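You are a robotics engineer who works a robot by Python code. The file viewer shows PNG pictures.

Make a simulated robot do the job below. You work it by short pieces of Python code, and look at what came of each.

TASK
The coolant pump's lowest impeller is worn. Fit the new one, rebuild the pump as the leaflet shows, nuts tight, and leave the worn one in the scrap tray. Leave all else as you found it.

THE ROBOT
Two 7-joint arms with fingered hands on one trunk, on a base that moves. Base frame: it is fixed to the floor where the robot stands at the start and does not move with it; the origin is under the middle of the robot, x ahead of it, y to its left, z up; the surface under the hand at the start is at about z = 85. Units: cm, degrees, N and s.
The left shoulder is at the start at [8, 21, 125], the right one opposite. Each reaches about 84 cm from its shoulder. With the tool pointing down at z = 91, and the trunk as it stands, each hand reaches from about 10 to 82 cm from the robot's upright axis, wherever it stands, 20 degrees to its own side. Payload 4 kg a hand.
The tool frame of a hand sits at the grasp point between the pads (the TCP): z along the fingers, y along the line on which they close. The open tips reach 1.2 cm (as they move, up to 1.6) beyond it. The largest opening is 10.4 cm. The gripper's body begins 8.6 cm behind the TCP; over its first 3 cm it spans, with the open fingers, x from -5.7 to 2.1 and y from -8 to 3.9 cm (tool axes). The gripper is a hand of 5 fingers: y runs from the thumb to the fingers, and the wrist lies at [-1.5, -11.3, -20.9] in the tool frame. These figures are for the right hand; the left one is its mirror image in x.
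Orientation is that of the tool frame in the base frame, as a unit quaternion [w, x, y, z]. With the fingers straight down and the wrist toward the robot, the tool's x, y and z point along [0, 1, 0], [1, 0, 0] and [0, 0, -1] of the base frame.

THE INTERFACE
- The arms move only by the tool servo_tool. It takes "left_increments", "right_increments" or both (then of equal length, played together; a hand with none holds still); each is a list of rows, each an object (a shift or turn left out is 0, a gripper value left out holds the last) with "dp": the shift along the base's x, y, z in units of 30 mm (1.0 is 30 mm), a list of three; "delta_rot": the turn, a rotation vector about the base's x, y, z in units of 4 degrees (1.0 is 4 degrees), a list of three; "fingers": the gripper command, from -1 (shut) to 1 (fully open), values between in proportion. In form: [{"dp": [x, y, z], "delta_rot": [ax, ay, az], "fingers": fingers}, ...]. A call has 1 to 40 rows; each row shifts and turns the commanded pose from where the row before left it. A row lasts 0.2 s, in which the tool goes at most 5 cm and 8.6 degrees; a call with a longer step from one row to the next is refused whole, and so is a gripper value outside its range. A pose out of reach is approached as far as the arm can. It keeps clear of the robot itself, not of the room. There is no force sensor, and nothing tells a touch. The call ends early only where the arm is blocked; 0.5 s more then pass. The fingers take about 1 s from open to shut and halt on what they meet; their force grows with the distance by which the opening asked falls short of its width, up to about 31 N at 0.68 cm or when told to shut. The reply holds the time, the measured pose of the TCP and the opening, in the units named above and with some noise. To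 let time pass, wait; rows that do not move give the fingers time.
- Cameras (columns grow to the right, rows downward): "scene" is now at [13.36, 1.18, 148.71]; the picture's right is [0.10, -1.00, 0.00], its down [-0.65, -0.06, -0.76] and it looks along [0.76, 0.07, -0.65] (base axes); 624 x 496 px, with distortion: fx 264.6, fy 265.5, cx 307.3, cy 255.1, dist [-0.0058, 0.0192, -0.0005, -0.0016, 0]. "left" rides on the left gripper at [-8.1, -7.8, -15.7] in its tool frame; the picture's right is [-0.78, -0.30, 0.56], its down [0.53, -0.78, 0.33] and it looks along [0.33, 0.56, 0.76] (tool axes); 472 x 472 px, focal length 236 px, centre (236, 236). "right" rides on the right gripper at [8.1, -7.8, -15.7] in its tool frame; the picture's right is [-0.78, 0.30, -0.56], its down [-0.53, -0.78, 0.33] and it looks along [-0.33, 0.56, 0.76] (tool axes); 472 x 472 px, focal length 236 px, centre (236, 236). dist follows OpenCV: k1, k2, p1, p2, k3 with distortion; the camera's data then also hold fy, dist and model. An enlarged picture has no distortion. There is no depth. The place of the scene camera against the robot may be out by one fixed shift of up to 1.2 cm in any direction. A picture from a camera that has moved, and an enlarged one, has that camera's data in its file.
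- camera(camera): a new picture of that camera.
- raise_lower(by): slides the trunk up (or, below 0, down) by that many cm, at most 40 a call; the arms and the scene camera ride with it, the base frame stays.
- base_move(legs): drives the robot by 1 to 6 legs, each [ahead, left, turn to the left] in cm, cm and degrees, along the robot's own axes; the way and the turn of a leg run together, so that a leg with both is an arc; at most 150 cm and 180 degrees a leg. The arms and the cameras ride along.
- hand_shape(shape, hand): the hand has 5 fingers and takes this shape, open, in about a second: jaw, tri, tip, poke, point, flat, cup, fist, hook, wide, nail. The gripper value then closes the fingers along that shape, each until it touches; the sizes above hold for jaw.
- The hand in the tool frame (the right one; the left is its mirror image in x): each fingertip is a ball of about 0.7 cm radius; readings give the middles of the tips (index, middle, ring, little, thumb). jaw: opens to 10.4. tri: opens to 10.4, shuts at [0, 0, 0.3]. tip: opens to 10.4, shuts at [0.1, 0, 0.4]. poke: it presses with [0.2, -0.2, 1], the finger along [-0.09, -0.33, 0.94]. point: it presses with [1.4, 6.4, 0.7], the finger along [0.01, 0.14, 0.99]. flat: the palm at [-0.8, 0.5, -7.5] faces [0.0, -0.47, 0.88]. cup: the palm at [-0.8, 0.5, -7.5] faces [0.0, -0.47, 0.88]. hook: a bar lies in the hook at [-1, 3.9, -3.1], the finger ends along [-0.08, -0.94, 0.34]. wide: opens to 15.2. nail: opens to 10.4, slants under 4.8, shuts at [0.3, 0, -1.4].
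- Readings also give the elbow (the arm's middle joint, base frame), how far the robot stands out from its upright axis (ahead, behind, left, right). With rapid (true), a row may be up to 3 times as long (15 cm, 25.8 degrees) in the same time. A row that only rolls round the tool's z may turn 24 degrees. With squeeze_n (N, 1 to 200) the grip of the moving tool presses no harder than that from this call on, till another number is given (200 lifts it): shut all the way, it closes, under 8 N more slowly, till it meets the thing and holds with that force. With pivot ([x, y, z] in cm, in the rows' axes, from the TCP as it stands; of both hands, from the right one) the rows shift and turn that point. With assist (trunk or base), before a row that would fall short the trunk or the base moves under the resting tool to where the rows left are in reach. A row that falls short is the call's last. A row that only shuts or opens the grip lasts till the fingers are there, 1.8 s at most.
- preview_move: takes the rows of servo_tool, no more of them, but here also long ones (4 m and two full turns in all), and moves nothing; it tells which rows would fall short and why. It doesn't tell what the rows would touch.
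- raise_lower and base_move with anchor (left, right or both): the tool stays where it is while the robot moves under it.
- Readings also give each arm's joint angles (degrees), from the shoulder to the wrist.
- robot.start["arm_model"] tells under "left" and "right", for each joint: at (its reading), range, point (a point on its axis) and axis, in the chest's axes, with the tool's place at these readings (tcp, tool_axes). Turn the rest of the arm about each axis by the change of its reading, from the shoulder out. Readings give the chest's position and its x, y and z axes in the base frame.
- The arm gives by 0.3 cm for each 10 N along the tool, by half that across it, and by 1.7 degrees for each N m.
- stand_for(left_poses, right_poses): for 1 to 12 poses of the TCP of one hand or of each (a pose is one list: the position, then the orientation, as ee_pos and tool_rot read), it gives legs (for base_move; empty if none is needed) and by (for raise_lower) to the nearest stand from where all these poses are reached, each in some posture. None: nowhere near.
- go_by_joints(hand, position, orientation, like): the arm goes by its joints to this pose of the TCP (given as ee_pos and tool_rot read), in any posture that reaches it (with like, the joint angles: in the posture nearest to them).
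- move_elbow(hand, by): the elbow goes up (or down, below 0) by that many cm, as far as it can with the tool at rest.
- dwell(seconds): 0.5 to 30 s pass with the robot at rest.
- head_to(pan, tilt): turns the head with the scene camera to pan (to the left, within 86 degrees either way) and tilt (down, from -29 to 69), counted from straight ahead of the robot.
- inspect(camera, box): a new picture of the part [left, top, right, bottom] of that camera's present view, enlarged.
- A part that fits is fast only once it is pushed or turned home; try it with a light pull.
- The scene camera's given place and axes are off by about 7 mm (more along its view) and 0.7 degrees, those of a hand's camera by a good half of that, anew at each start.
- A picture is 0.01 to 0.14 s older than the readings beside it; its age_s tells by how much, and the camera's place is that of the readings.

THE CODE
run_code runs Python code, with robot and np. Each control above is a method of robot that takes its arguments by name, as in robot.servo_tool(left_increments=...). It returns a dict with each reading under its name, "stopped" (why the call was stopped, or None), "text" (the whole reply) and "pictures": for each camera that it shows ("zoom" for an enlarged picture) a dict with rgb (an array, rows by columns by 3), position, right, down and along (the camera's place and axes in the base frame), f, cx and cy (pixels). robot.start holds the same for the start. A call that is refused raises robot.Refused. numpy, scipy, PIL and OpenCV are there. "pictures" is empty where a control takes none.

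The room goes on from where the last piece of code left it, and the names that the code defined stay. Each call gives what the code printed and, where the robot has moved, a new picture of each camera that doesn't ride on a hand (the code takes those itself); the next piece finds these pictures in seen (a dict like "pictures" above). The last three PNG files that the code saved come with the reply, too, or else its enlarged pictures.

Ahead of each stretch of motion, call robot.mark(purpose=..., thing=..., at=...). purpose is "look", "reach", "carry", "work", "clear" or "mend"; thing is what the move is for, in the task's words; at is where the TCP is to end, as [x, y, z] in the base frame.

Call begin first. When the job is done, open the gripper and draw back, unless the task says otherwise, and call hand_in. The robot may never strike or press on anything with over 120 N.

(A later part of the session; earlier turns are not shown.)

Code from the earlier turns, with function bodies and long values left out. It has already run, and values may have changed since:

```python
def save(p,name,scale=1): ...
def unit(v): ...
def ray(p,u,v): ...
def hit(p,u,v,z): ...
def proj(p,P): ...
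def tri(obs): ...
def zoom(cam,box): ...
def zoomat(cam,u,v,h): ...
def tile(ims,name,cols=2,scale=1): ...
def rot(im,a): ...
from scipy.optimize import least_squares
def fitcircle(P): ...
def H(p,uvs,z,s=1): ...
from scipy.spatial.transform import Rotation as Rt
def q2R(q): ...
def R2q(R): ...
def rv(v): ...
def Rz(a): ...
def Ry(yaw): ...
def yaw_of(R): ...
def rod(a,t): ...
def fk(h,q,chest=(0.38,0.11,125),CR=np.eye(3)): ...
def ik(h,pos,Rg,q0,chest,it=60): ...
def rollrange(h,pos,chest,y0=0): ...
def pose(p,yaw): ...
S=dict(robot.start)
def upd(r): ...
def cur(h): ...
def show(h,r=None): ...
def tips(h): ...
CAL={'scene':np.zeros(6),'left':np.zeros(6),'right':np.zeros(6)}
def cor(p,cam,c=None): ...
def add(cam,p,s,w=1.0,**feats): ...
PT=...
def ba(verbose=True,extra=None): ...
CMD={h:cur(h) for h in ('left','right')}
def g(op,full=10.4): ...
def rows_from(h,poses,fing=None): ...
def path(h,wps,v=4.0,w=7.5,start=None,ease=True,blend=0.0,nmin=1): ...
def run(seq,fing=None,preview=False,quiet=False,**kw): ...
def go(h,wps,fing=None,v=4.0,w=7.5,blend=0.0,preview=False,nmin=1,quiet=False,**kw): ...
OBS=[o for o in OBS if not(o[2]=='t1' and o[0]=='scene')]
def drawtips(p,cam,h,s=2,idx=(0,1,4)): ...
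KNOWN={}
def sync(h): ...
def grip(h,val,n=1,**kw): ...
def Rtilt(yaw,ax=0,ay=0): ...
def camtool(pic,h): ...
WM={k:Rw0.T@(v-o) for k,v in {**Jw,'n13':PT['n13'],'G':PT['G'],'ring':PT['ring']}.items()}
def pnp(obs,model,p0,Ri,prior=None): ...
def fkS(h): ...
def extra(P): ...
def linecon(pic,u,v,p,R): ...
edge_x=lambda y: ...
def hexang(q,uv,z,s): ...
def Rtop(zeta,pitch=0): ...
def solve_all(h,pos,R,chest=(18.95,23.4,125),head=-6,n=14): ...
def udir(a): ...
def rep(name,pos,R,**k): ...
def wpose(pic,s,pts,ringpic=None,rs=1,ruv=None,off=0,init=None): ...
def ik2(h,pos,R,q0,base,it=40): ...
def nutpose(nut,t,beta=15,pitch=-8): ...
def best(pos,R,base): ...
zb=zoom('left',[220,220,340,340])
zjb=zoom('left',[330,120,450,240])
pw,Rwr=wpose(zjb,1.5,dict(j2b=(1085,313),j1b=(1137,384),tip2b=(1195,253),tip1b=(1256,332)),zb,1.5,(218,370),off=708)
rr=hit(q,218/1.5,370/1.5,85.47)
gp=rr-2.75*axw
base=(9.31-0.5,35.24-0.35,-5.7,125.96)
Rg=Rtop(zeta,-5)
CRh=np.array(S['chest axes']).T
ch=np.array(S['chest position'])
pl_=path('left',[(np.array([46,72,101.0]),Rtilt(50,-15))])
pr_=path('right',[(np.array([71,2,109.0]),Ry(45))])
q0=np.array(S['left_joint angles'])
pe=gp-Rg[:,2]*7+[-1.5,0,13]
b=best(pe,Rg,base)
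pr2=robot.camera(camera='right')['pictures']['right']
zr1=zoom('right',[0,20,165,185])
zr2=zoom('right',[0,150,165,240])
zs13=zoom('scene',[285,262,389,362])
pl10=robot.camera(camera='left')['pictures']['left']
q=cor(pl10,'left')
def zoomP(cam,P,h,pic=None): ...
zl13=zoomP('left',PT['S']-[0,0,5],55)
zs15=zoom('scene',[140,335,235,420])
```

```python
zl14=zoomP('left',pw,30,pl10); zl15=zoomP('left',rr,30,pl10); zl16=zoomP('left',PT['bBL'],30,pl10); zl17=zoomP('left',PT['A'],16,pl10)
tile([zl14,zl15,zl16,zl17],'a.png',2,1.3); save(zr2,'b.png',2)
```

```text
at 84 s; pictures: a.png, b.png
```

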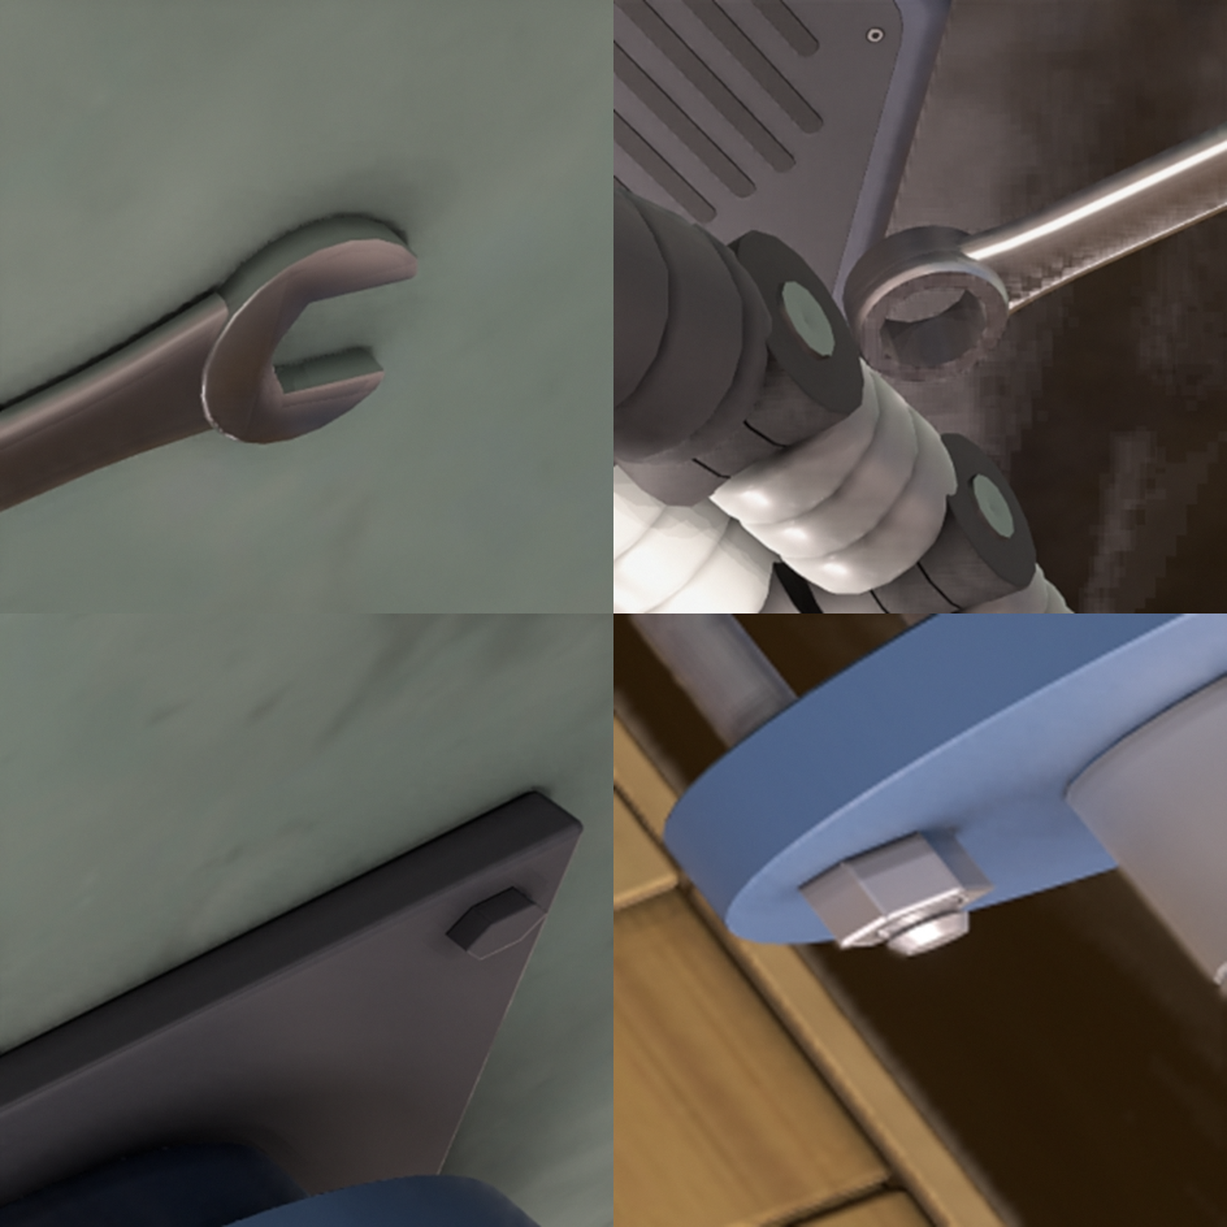

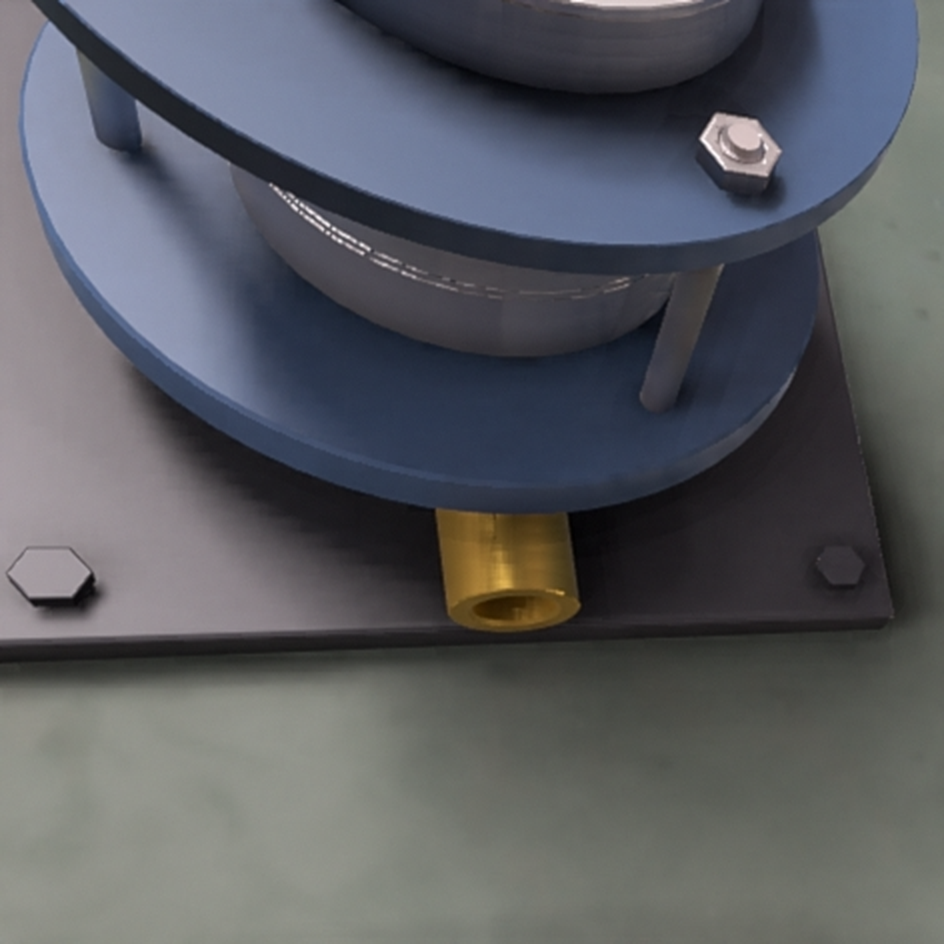

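```python
add('left',zl14,1.3,0.5,j2f=(311,302),j1f=(284,393)); add('left',zl15,1.3,0.4,rf=(934-614,326)); add('left',zl16,1.3,0.5,bBL=(505,931-614)); add('left',zl17,1.3,0.3,A=(935-614,941-614))
add('left',zl13,2,bFL=(90,138),bFR=(125,369))
add('left',zjb,1.5,0.7,j2f=(1085-708,313),j1f=(1137-708,384)); add('left',zb,1.5,0.7,rf=(218,370))
add('scene',zs15,2,j2f=(720,141),j1f=(762,170),rf=(294,844))
add('right',zr2,2,bFR=(50,572),bBR=(840,566))
PT.update(j2f=[59.3,63.3,85.4],j1f=[59,62,85.4],rf=[45,66.7,85.5])
for k in KNOWN: KNOWN[k]=(KNOWN[k][0],0.25)
VS=[0.07,0.1]
def ba(verbose=True,extra=None,only=None):
    names=sorted({o[2] for o in OBS}); cams=['scene','left','right']
    views=sorted({(o[0],)+tuple(np.round(o[1]['position'],3)) for o in OBS}); vi={v:i for i,v in enumerate(views)}
    x0=np.r_[np.concatenate([CAL[c] for c in cams]),np.concatenate([PT[n] for n in names]),np.zeros(6*len(views))]
    groups={}
    for o in OBS: groups.setdefault(id(o[1]),[]).append(o)
    def res(x,full=False):
        C={c:x[6*i:6*i+6] for i,c in enumerate(cams)}; P={n:x[18+3*i:21+3*i] for i,n in enumerate(names)}
        V=x[18+3*len(names):].reshape(-1,6); out=[]; rep=[]
        for g_ in groups.values():
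            cam,p=g_[0][0],g_[0][1]; k=vi[(cam,)+tuple(np.round(p['position'],3))]
            q=cor(p,cam,C[cam]+V[k]); uv=proj(q,[P[o[2]] for o in g_])
            for o,w in zip(g_,uv):
                e=(w-[o[3],o[4]]); out+=list(e*o[5]); rep.append((cam,k,o[2],e))
        for c in cams:
            s=0.6 if c=='scene' else 0.3; out+=list(C[c][:3]/s)+list(C[c][3:]/s)
        out+=list((V[:,:3]/VS[0]).ravel())+list((V[:,3:]/VS[1]).ravel())
        out+=[(P['A'][2]-P['B'][2])/0.01,(P['A'][2]-P['C'][2])/0.01]
        bs=[P[k][2] for k in ('bFL','bBR','bBL','bFR') if k in P]; out+=[(b-bs[0])/0.01 for b in bs[1:]]
        dd=[np.linalg.norm(P[a]-P[b]) for a,b in ('AB','BC','CA')]; out+=[(dd[0]-dd[1])/0.01,(dd[0]-dd[2])/0.01]
        if extra: out+=list(extra(P))
        return (C,P,V,rep) if full else np.array(out)
    s=least_squares(res,x0); C,P,V,rep=res(s.x,True)
    sd=np.sqrt(np.diag(np.linalg.inv(s.jac.T@s.jac)))
    for i,c in enumerate(cams):
        CAL[c]=C[c].copy()
        if verbose: print(c,np.round(C[c],3),'sd',sd[6*i:6*i+6])
    for i,n in enumerate(names):
        PT[n]=P[n].copy()
        if verbose and (only is None or n in only): print(n,P[n],'sd',sd[18+3*i:21+3*i])
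    e=np.array([np.linalg.norm(r[3]) for r in rep]); print('rms px %.2f'%np.sqrt((e**2).mean()),'worst',[(rep[i][:3],float(round(e[i],1))) for i in np.argsort(-e)[:4]],'view dev rms',np.sqrt((V**2).mean(0)))
ba(extra=extra,only=['A','B','C','S','bFL','t1','n13','rf','j1f','j2f'])
```

```text
scene [-0.17  0.79 -0.21  0.36  0.52 -0.38] sd [0.15 0.14 0.15 0.1  0.1  0.12]
left [-0.24  0.24 -0.33 -0.14  0.26  0.14] sd [0.09 0.08 0.09 0.1  0.1  0.11]
right [-0.44 -0.04  0.38 -0.04 -0.02 -0.11] sd [0.15 0.17 0.16 0.22 0.22 0.21]
A [ 59.89  27.51 101.07] sd [0.07 0.07 0.09]
B [ 69.15  20.82 101.07] sd [0.08 0.07 0.09]
C [ 70.31  32.19 101.07] sd [0.07 0.07 0.09]
S [ 66.46  26.84 102.5 ] sd [0.08 0.07 0.1 ]
bFL [58.9  36.15 86.65] sd [0.08 0.07 0.1 ]
j1f [58.75 62.1  85.58] sd [0.07 0.08 0.08]
j2f [59.45 63.25 85.59] sd [0.07 0.07 0.08]
n13 [89.21 35.99 85.51] sd [0.09 0.07 0.11]
rf [44.95 66.67 85.63] sd [0.08 0.08 0.09]
t1 [103.23  41.61  85.1 ] sd [0.23 0.09 0.23]
rms px 0.87 worst [(('left', 7, 'ring2'), 2.6), (('scene', 9, 'C'), 2.3), (('left', 6, 'f1t'), 2.1), (('left', 7, 'f3t'), 2.0)] view dev rms [0.02 0.03 0.01 0.02 0.02 0.01]
at 84 s; pictures: none, as the robot has not moved
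```

```python
sync('left')
gp=PT['rf']-2.75*udir(165.1); gp[2]=85.22
tg=gp-Rg[:,2]*0.5; print(tg)
robot.mark(purpose='reach',thing='wrench',at=list(tg))
wps=[(tg-Rg[:,2]*6+[-0.8,0,1.0],Rg),(tg-Rg[:,2]*2.4+[-0.1,0,0],Rg)]
r=go('left',wps,v=3.5,blend=0.6)
zb=zoom('left',[200,200,320,320]); zs15=zoom('scene',[110,355,205,440])
save({'rgb':drawtips(zb,'left','left')},'a.png'); save({'rgb':drawtips(zs15,'scene','left')},'b.png')
```

```text
[47.6  66.46 85.26]
left t 86.1 pos [47.35 68.71 85.54] yaw 88.2 tilt 84.9 open 3.13 q [87.8, 68.7, -118.4, 58.6, -48.7, 77.5, -126.3] elbow [21.3, 83.45, 115.85] 
   meas-cmd [-0.15 -0.14  0.07] [ 0.11 -0.16 -0.01]
at 86 s; pictures: scene, a.png, b.png
```

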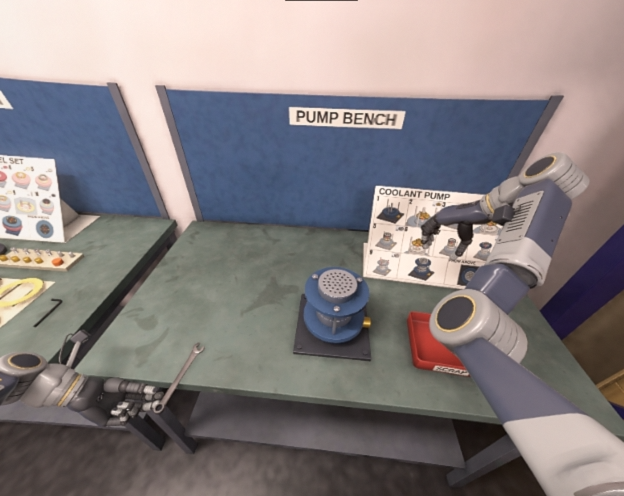

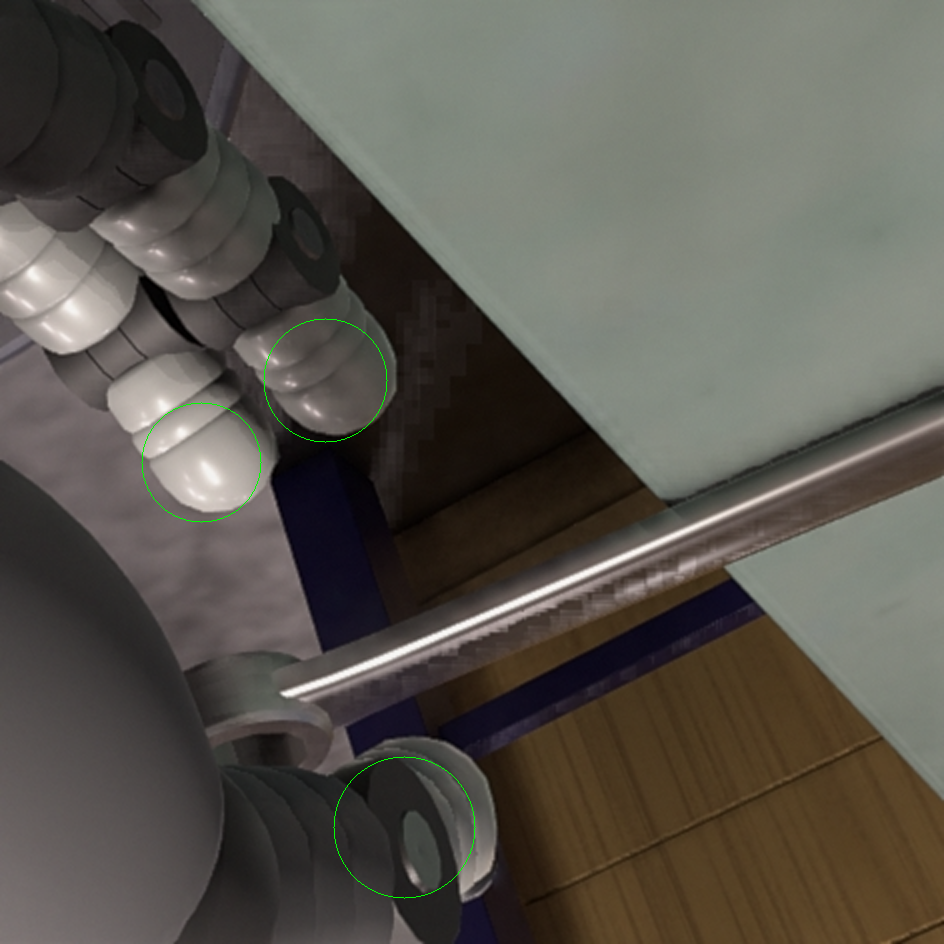

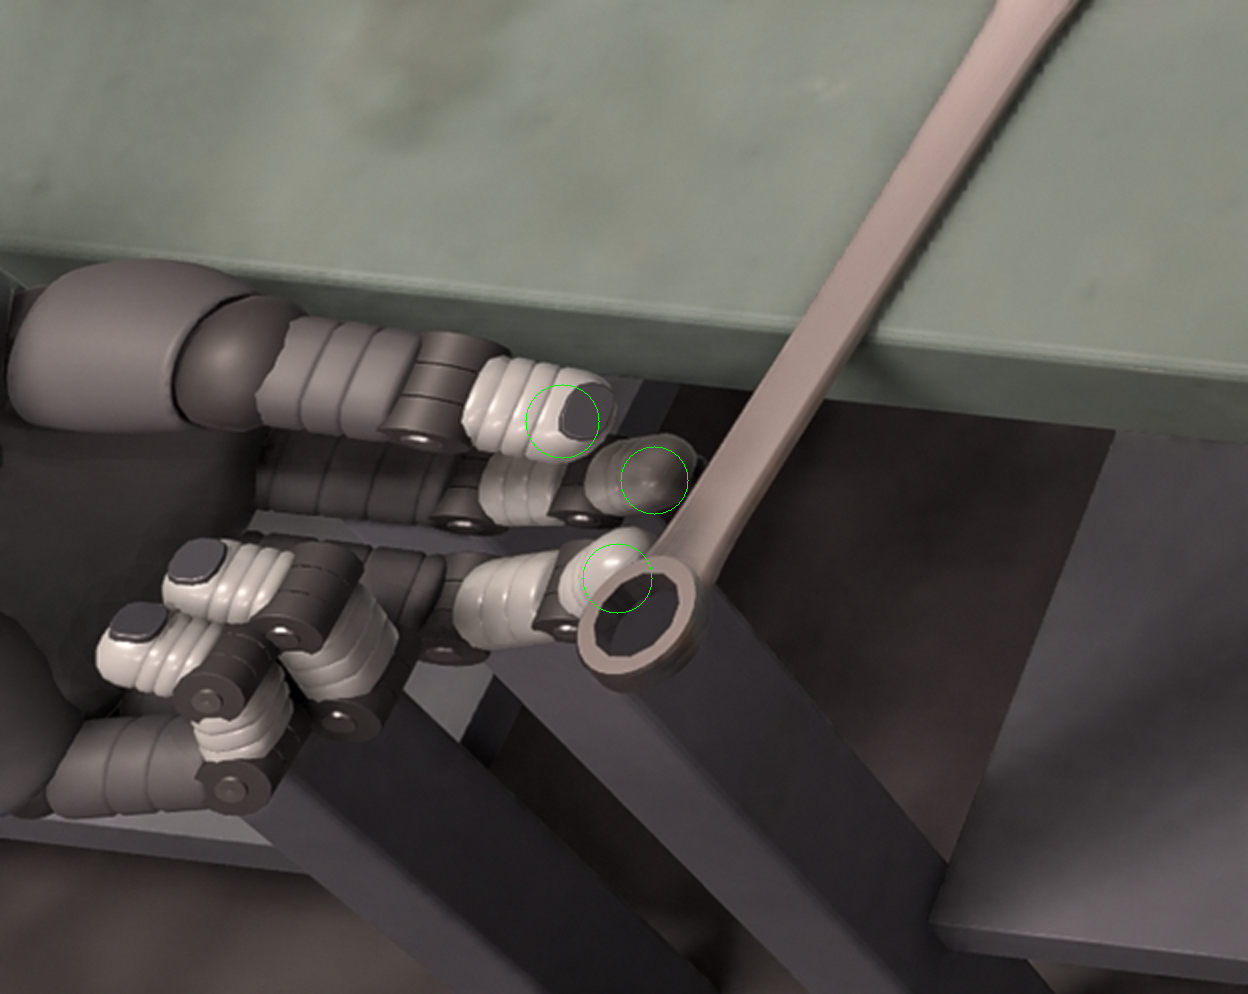

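```python
qa=cor(zb,'left'); qs=cor(zs15,'scene'); p,R=cur('left')
vt={k:tri([(qa,a[0]/2,a[1]/2),(qs,b_[0]/2,b_[1]/2)]) for k,(a,b_) in dict(i=((332,372),(662,468)),m=((212,450),(623,562)),t=((425,805),(579,407))).items()}
for k,v in vt.items(): print(k,v[0],R.T@(v[0]-p),np.round(v[1],2))
print('ring',hit(qs,637/2,617/2,85.63),PT['rf'])
c=((vt['i'][0]+vt['m'][0])/2+vt['t'][0])/2; dlt=gp-c; print(dlt)
p,R=CMD['left']
r=go('left',[(p+dlt,Rg)],v=1.0)
r=grip('left',-1,squeeze_n=10); show('left',r); print(S['left_fingertips'])
za=zoom('left',[200,220,300,320]); zja=zoom('left',[320,160,440,280]); zs15=zoom('scene',[110,335,225,440])
tile([za,zja],'a.png',2,1.5); save(zs15,'b.png',2)
```

```text
i [48.47 68.52 83.13] [-1.11  2.39  0.4 ] [0.07 0.07]
m [46.72 68.56 83.13] [0.64 2.39 0.37] [0.05 0.05]
t [47.66 68.09 87.92] [-0.31 -2.42  0.4 ] [0.04 0.04]
ring [44.85 66.6  85.63] [44.95 66.67 85.63]
[-0.02 -2.35 -0.3 ]
left t 87.1 pos [47.42 66.52 85.25] yaw 87.3 tilt 84.9 open 3.13 q [88.1, 68.4, -120.2, 62.8, -48.7, 73.7, -124.2] elbow [21.23, 83.12, 115.92] 
   meas-cmd [-0.07  0.02  0.08] [ 0.11 -0.25  0.07]
left t 88.6 pos [47.44 66.55 85.26] yaw 88.3 tilt 84.9 open 0.0 q [88.1, 68.4, -120.1, 62.7, -48.7, 73.7, -124.2] elbow [21.23, 83.12, 115.92] 
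[[-0.84, 0.8, 0.43], [0.88, 0.7, 0.39], [2.57, -0.67, -5.56], [3.57, -0.82, -6.19], [0.05, -0.94, 0.26]]
at 89 s; pictures: scene, a.png, b.png
```

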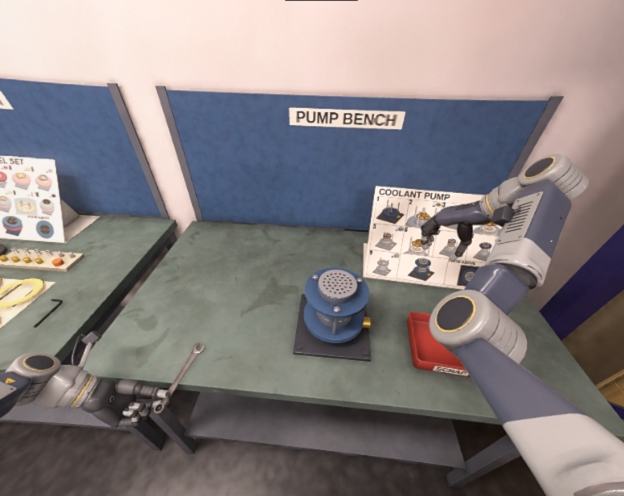

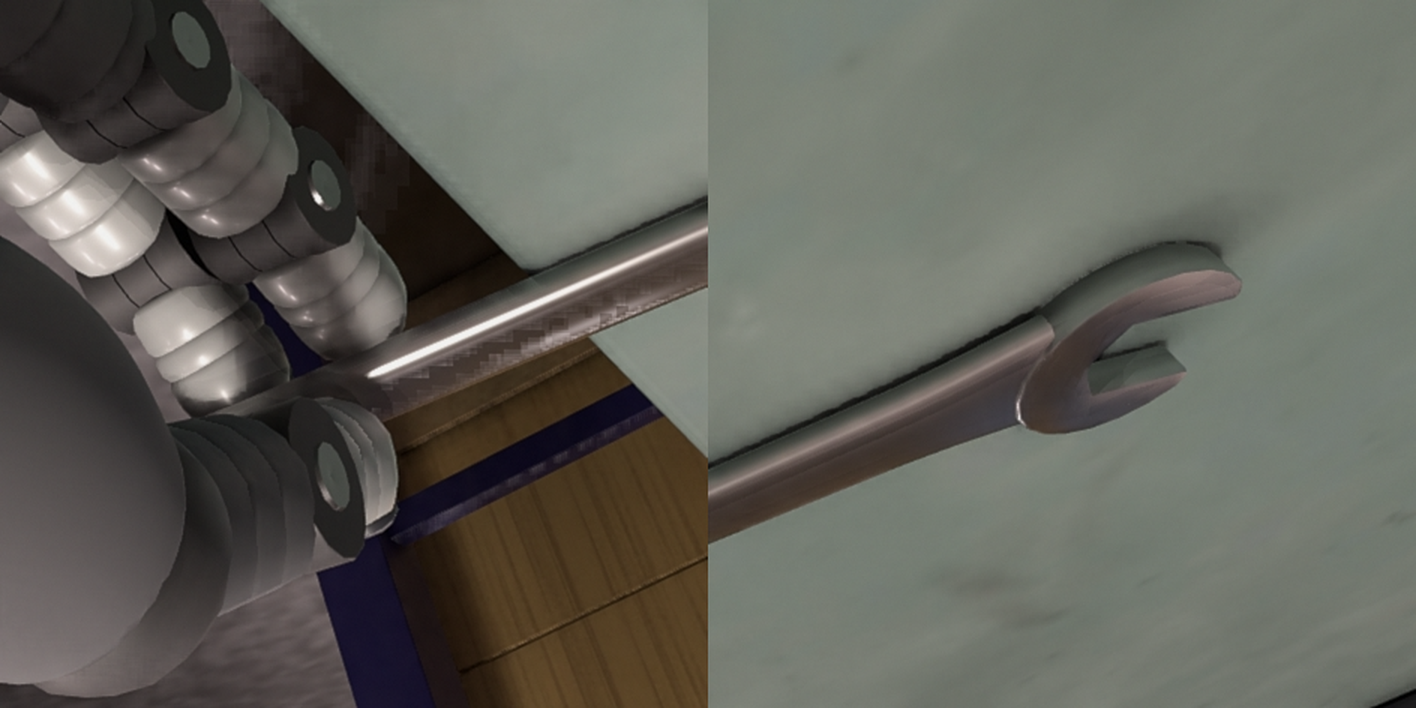

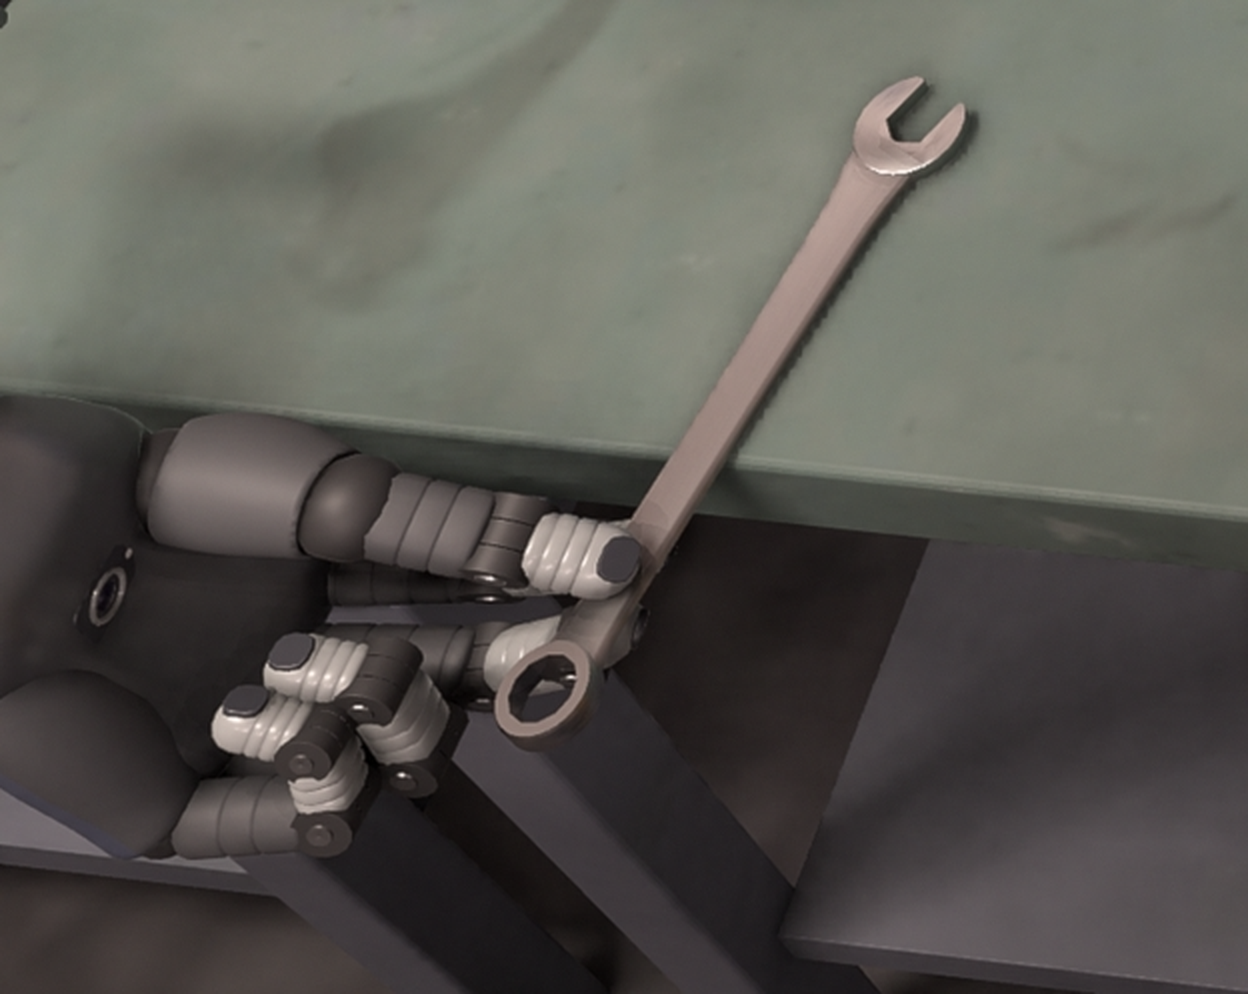

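```python
r=grip('left',-1,n=2,squeeze_n=22); print(S['left_fingertips'],S['left_opening'])
za=zoom('left',[200,220,300,320]); zja=zoom('left',[320,160,440,280])
robot.mark(purpose='carry',thing='wrench',at=[47.5,66.5,87])
p,R=CMD['left']
r=go('left',[(p+[0,0,1.5],R)],v=0.8); print(S['left_fingertips'])
zb=zoom('left',[200,220,300,320]); zjb=zoom('left',[320,160,440,280]); zs15=zoom('scene',[110,330,225,435])
tile([za,zja,zb,zjb],'a.png',2,1.3); save(zs15,'b.png',2)
```

```text
[[-0.7, 0.59, 0.29], [1.16, 0.63, 0.32], [2.51, -0.7, -6.28], [3.63, -0.74, -6.82], [0.07, -0.7, 0.31]] 0.0
left t 90.7 pos [47.46 66.55 86.5 ] yaw 88.3 tilt 84.7 open 0.0 q [89.1, 70.3, -119.8, 65.6, -48.5, 73.9, -122.5] elbow [20.76, 83.9, 116.82] 
   meas-cmd [-0.03  0.05 -0.17] [ 0.27 -0.17  0.15]
[[-0.82, 0.71, 0.33], [0.97, 0.62, 0.39], [2.52, -0.38, -6.56], [3.69, -0.54, -6.98], [-0.02, -0.66, 0.34]]
at 91 s; pictures: scene, a.png, b.png
```

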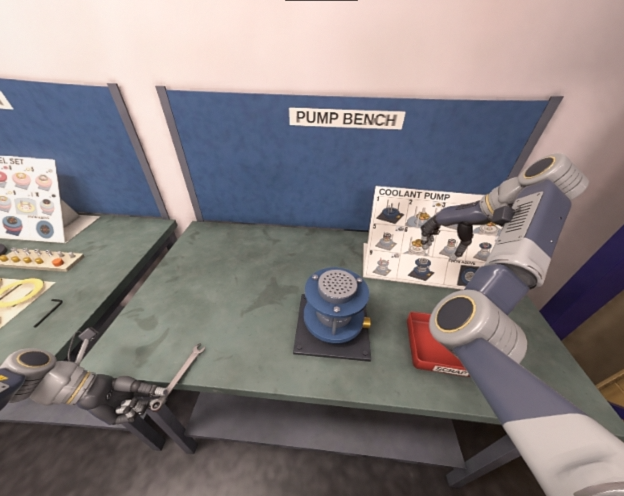

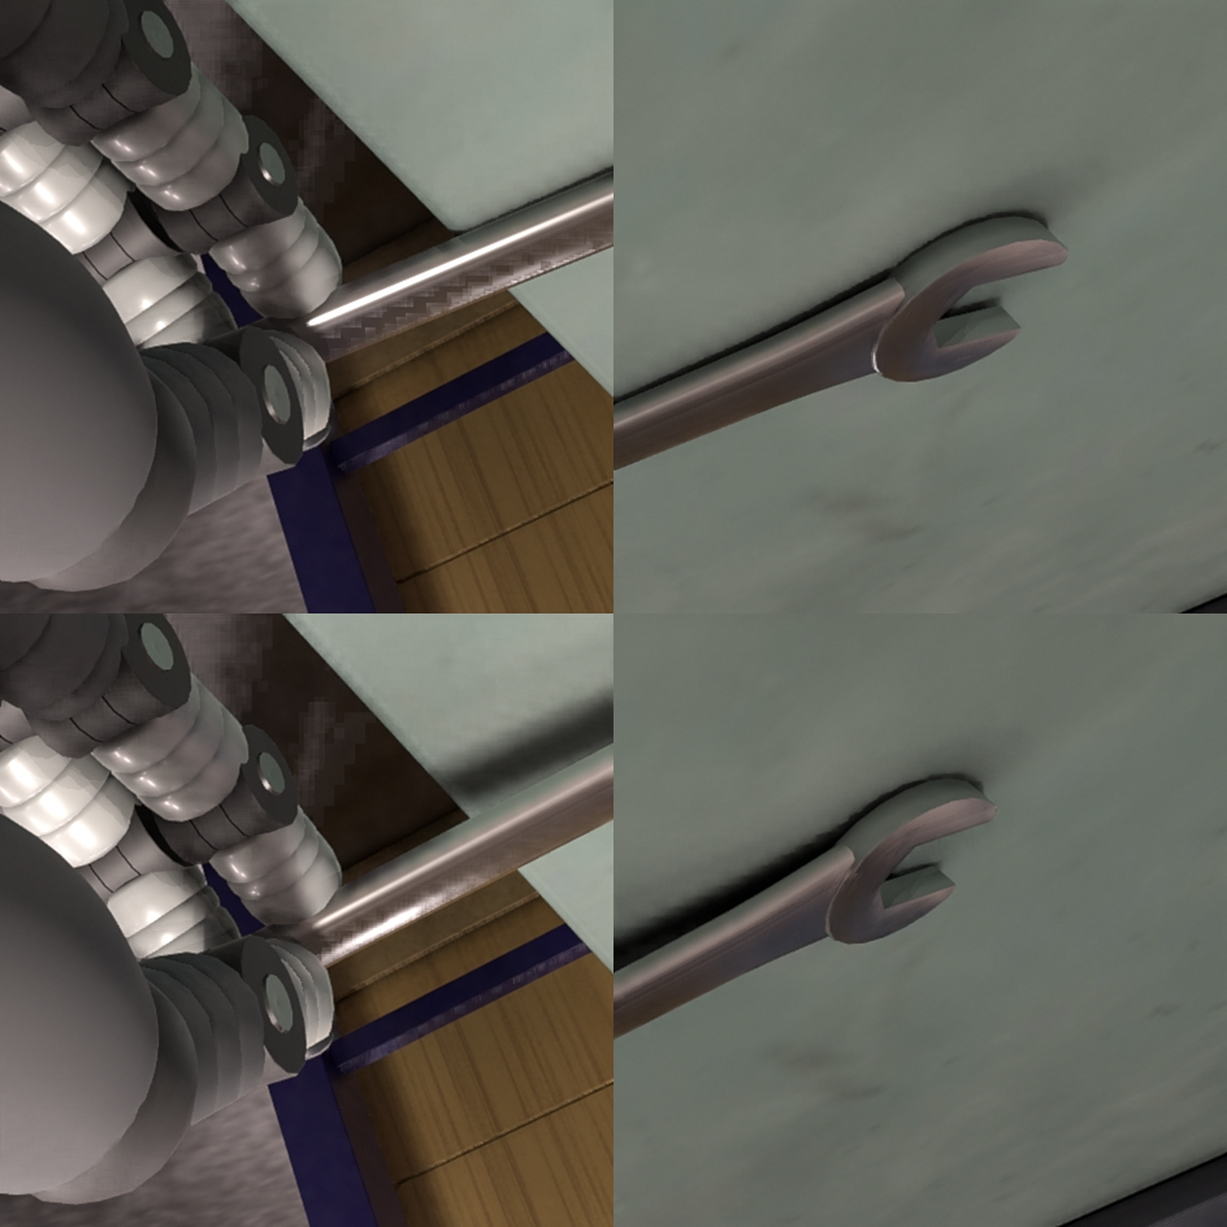

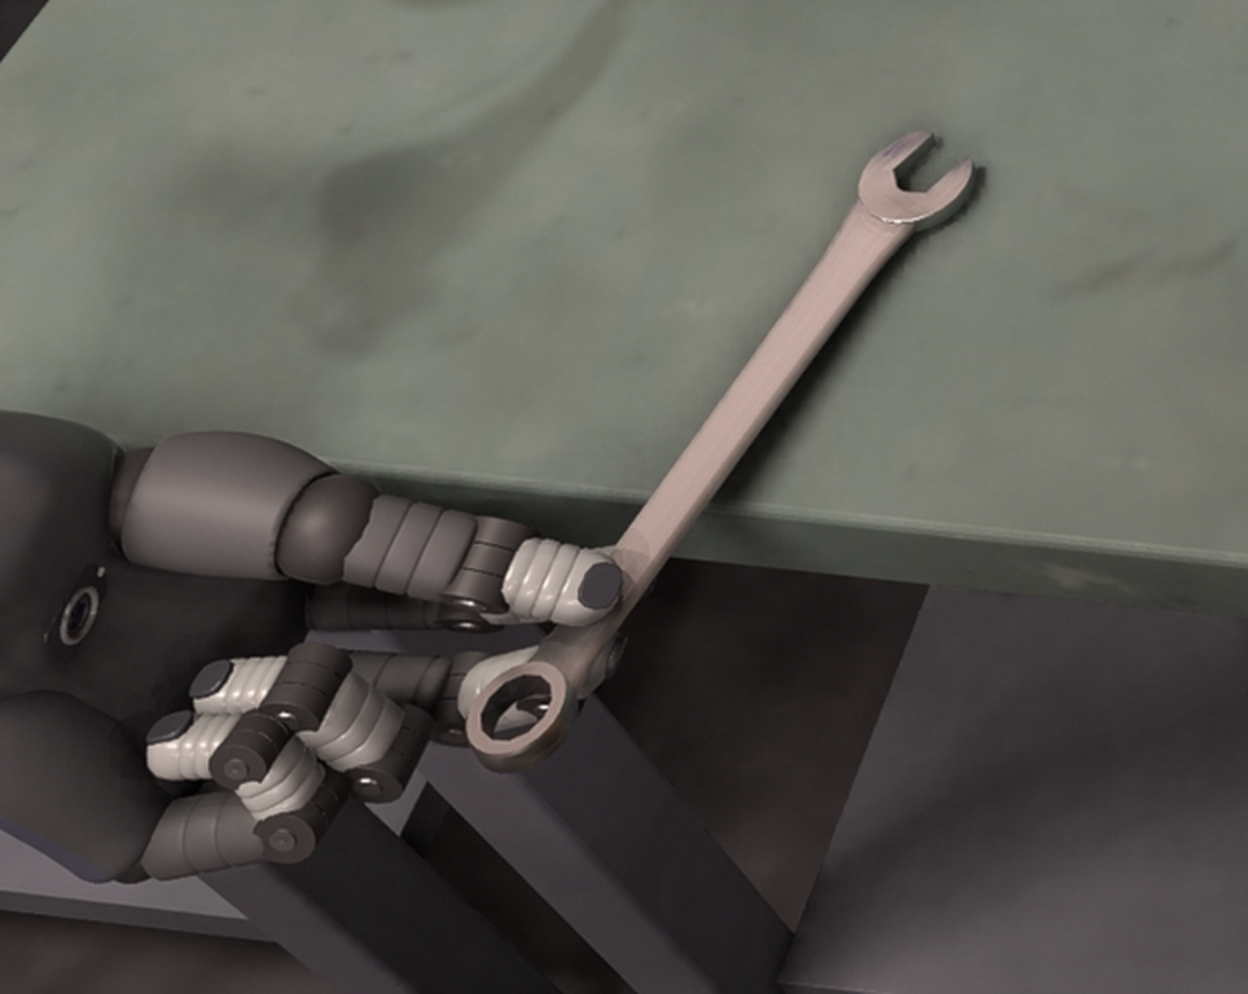

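```python
p,R=CMD['left']
r=go('left',[(p+[0,0,2.5],R)],v=1.0,squeeze_n=27,fing=-1); print(S['left_fingertips'])
zb=zoom('left',[200,220,300,320]); zjb=zoom('left',[310,140,430,260]); zs15=zoom('scene',[105,325,225,430])
tile([zb,zjb],'a.png',2,1.5); save(zs15,'b.png',2)
```

```text
left t 92.0 pos [47.4  66.56 89.14] yaw 88.2 tilt 84.7 open 0.0 q [90.6, 73.5, -118.7, 69.6, -47.9, 74.7, -120.1] elbow [19.65, 84.28, 118.16] 
   meas-cmd [-0.09  0.06 -0.03] [ 0.27 -0.16 -0.01]
[[-1.07, 0.1, 0.22], [0.85, 0.86, 0.49], [2.52, -0.38, -6.56], [3.69, -0.54, -6.98], [-0.15, 0.04, 0.09]]
at 92 s; pictures: scene, a.png, b.png
```

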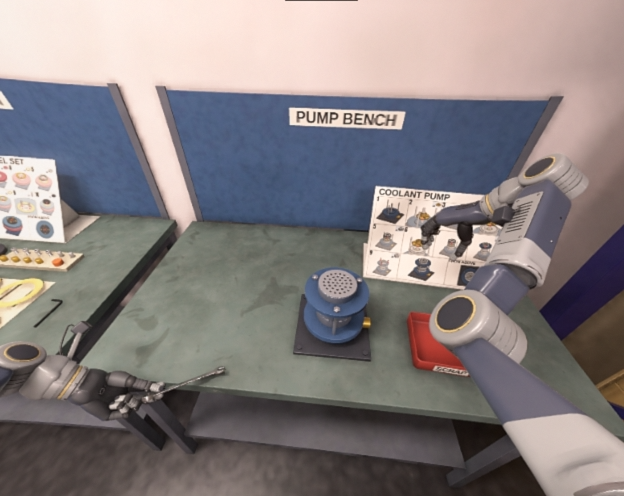

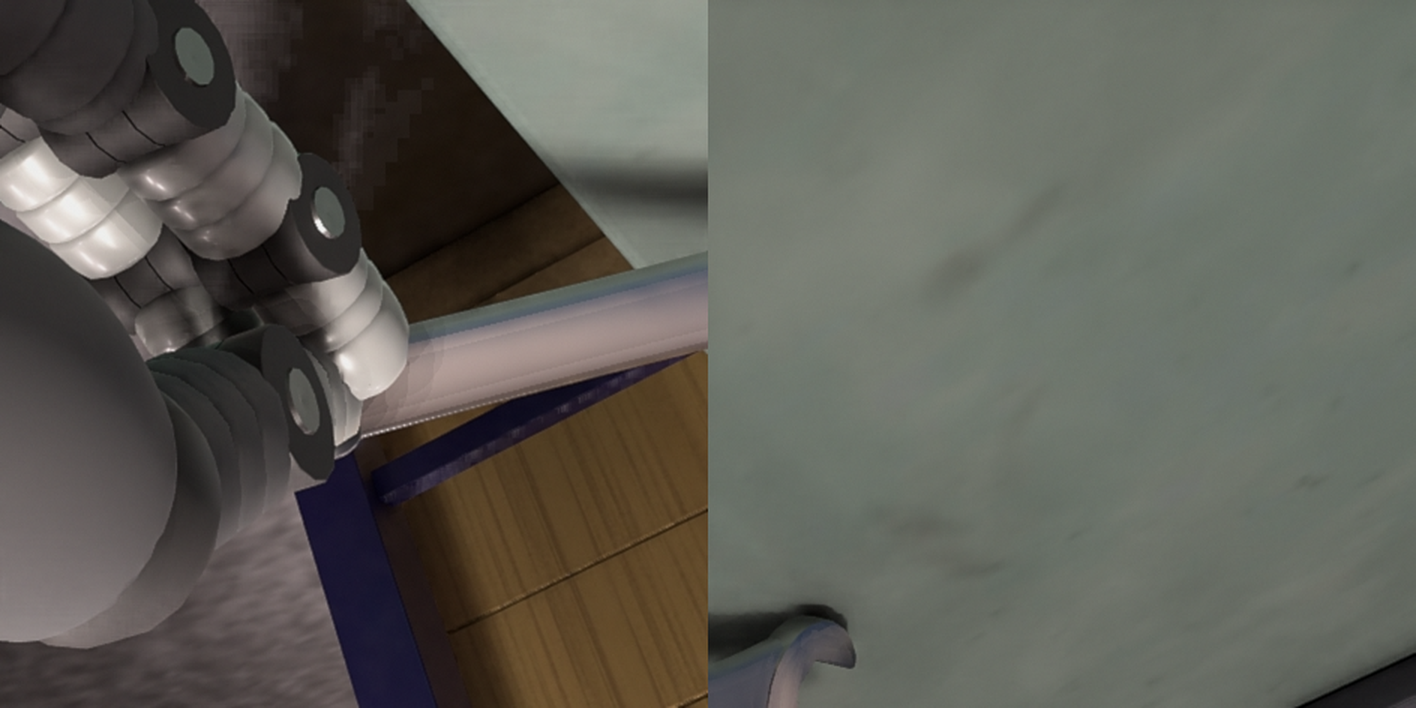

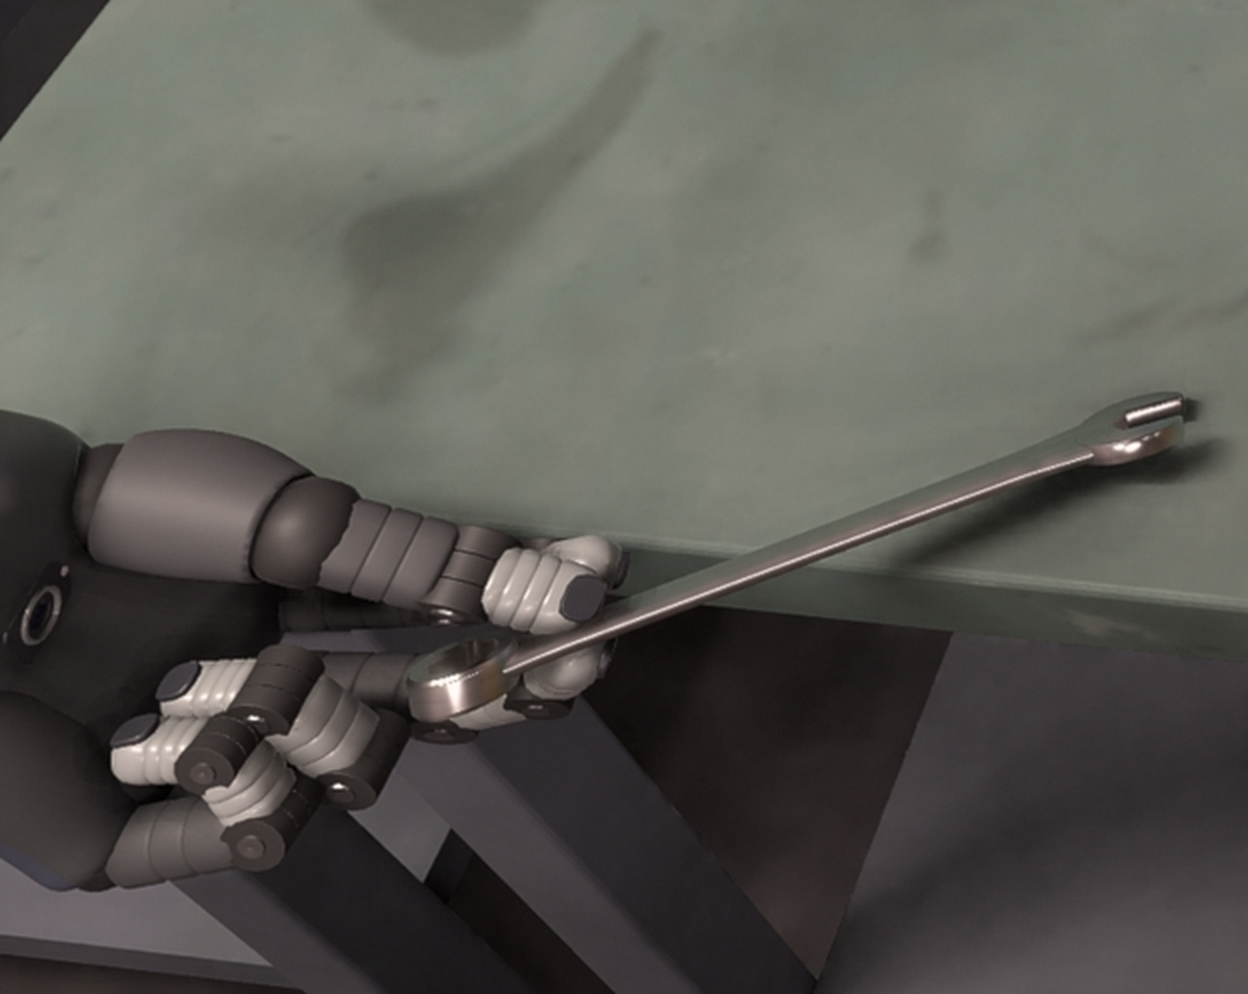

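```python
pl11=robot.camera(camera='left')['pictures']['left']; save(pl11,'a.png',2)
zjb=zoom('left',[280,220,360,300]); save(zjb,'b.png',2)
zs16=zoom('scene',[195,355,240,391]); save(zs16,'c.png',1.5)
```

```text
at 92 s; pictures: a.png, b.png, c.png
```

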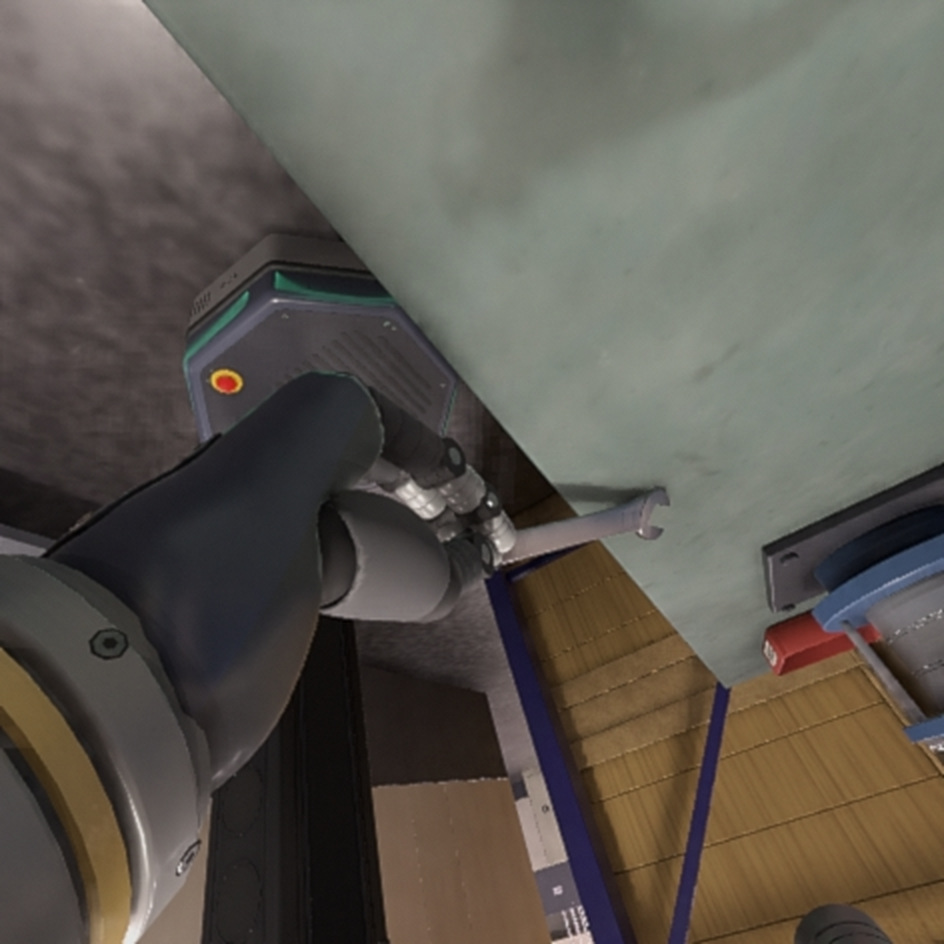

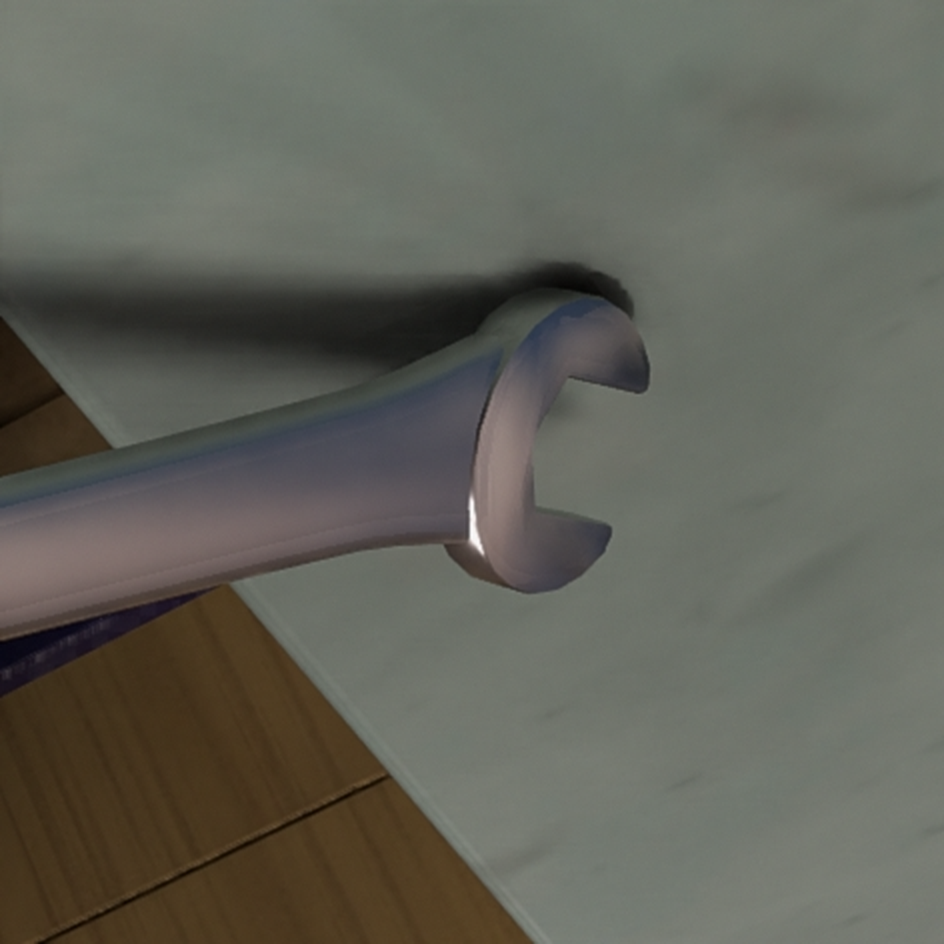

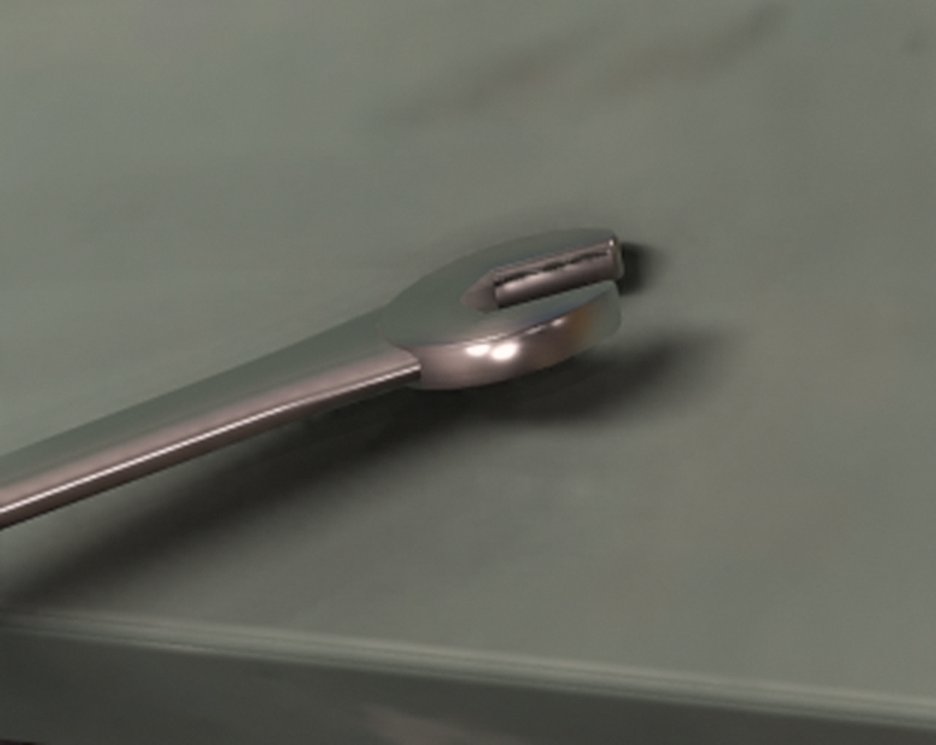

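```python
ql=cor(zjb,'left'); qs=cor(zs16,'scene'); qs2=cor(zs15,'scene')
obs=[(ql,'j2b',568/2,377/2),(ql,'j1b',537/2,507/2),(ql,'tip2b',642/2,393/2),(ql,'tip1b',610/2,527/2),(qs,'j2b',494/1.5,270/1.5),(qs,'tip2b',612/1.5,237/1.5),(qs2,'ringb',462/2,662/2)]
pw,Rwr,e=pnp(obs,WM,[53,56,86],Rz(118)@rv([np.pi+0.6,0,0])); print(pw,Rt.from_matrix(Rwr@rv([np.pi,0,0])).as_euler('ZYX',degrees=True),e,'com',pw+Rwr@[6.8,0.28,0],'ring',pw+Rwr@[15,0.28,0])
p,R=CMD['left']; dj=unit(-Rwr[:,0]*[1,1,0]); dj=unit(dj+[0.25,0,0]); print(dj)
wps=[(p+dj*1.5+[0,0,1.0],Rtop(-88,-8)),(p+dj*4+[0,0,1.6],Rtop(-86,-11)),(p+dj*10+[0,0,1.6],Rtop(-82,-13))]
robot.mark(purpose='mend',thing='wrench',at=list(wps[-1][0]))
r=go('left',wps,v=2.0); print(S['left_fingertips'])
pl11=robot.camera(camera='left')['pictures']['left']; save(pl11,'a.png',2)
zs15=zoom('scene',[160,310,280,415]); save(zs15,'b.png',2)
```

```text
[52.98 55.2  86.09] [120.15 -11.77  36.62] 2.105073391604401 com [49.81 61.1  87.31] ring [45.78 68.04 88.98]
[ 0.66 -0.75  0.  ]
left t 93.9 pos [53.96 58.86 90.74] yaw 97.8 tilt 76.8 open 0.0 q [81.7, 78.7, -118.4, 84.0, -52.8, 54.8, -94.8] elbow [24.59, 84.59, 121.0] 
   meas-cmd [-0.09 -0.1  -0.03] [ 0.18  0.03 -0.25]
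[[-0.33, 0.01, 0.17], [0.81, 1.17, 0.69], [2.52, -0.38, -6.56], [3.69, -0.54, -6.98], [0.68, 0.08, -0.09]]
at 94 s; pictures: scene, a.png, b.png
```

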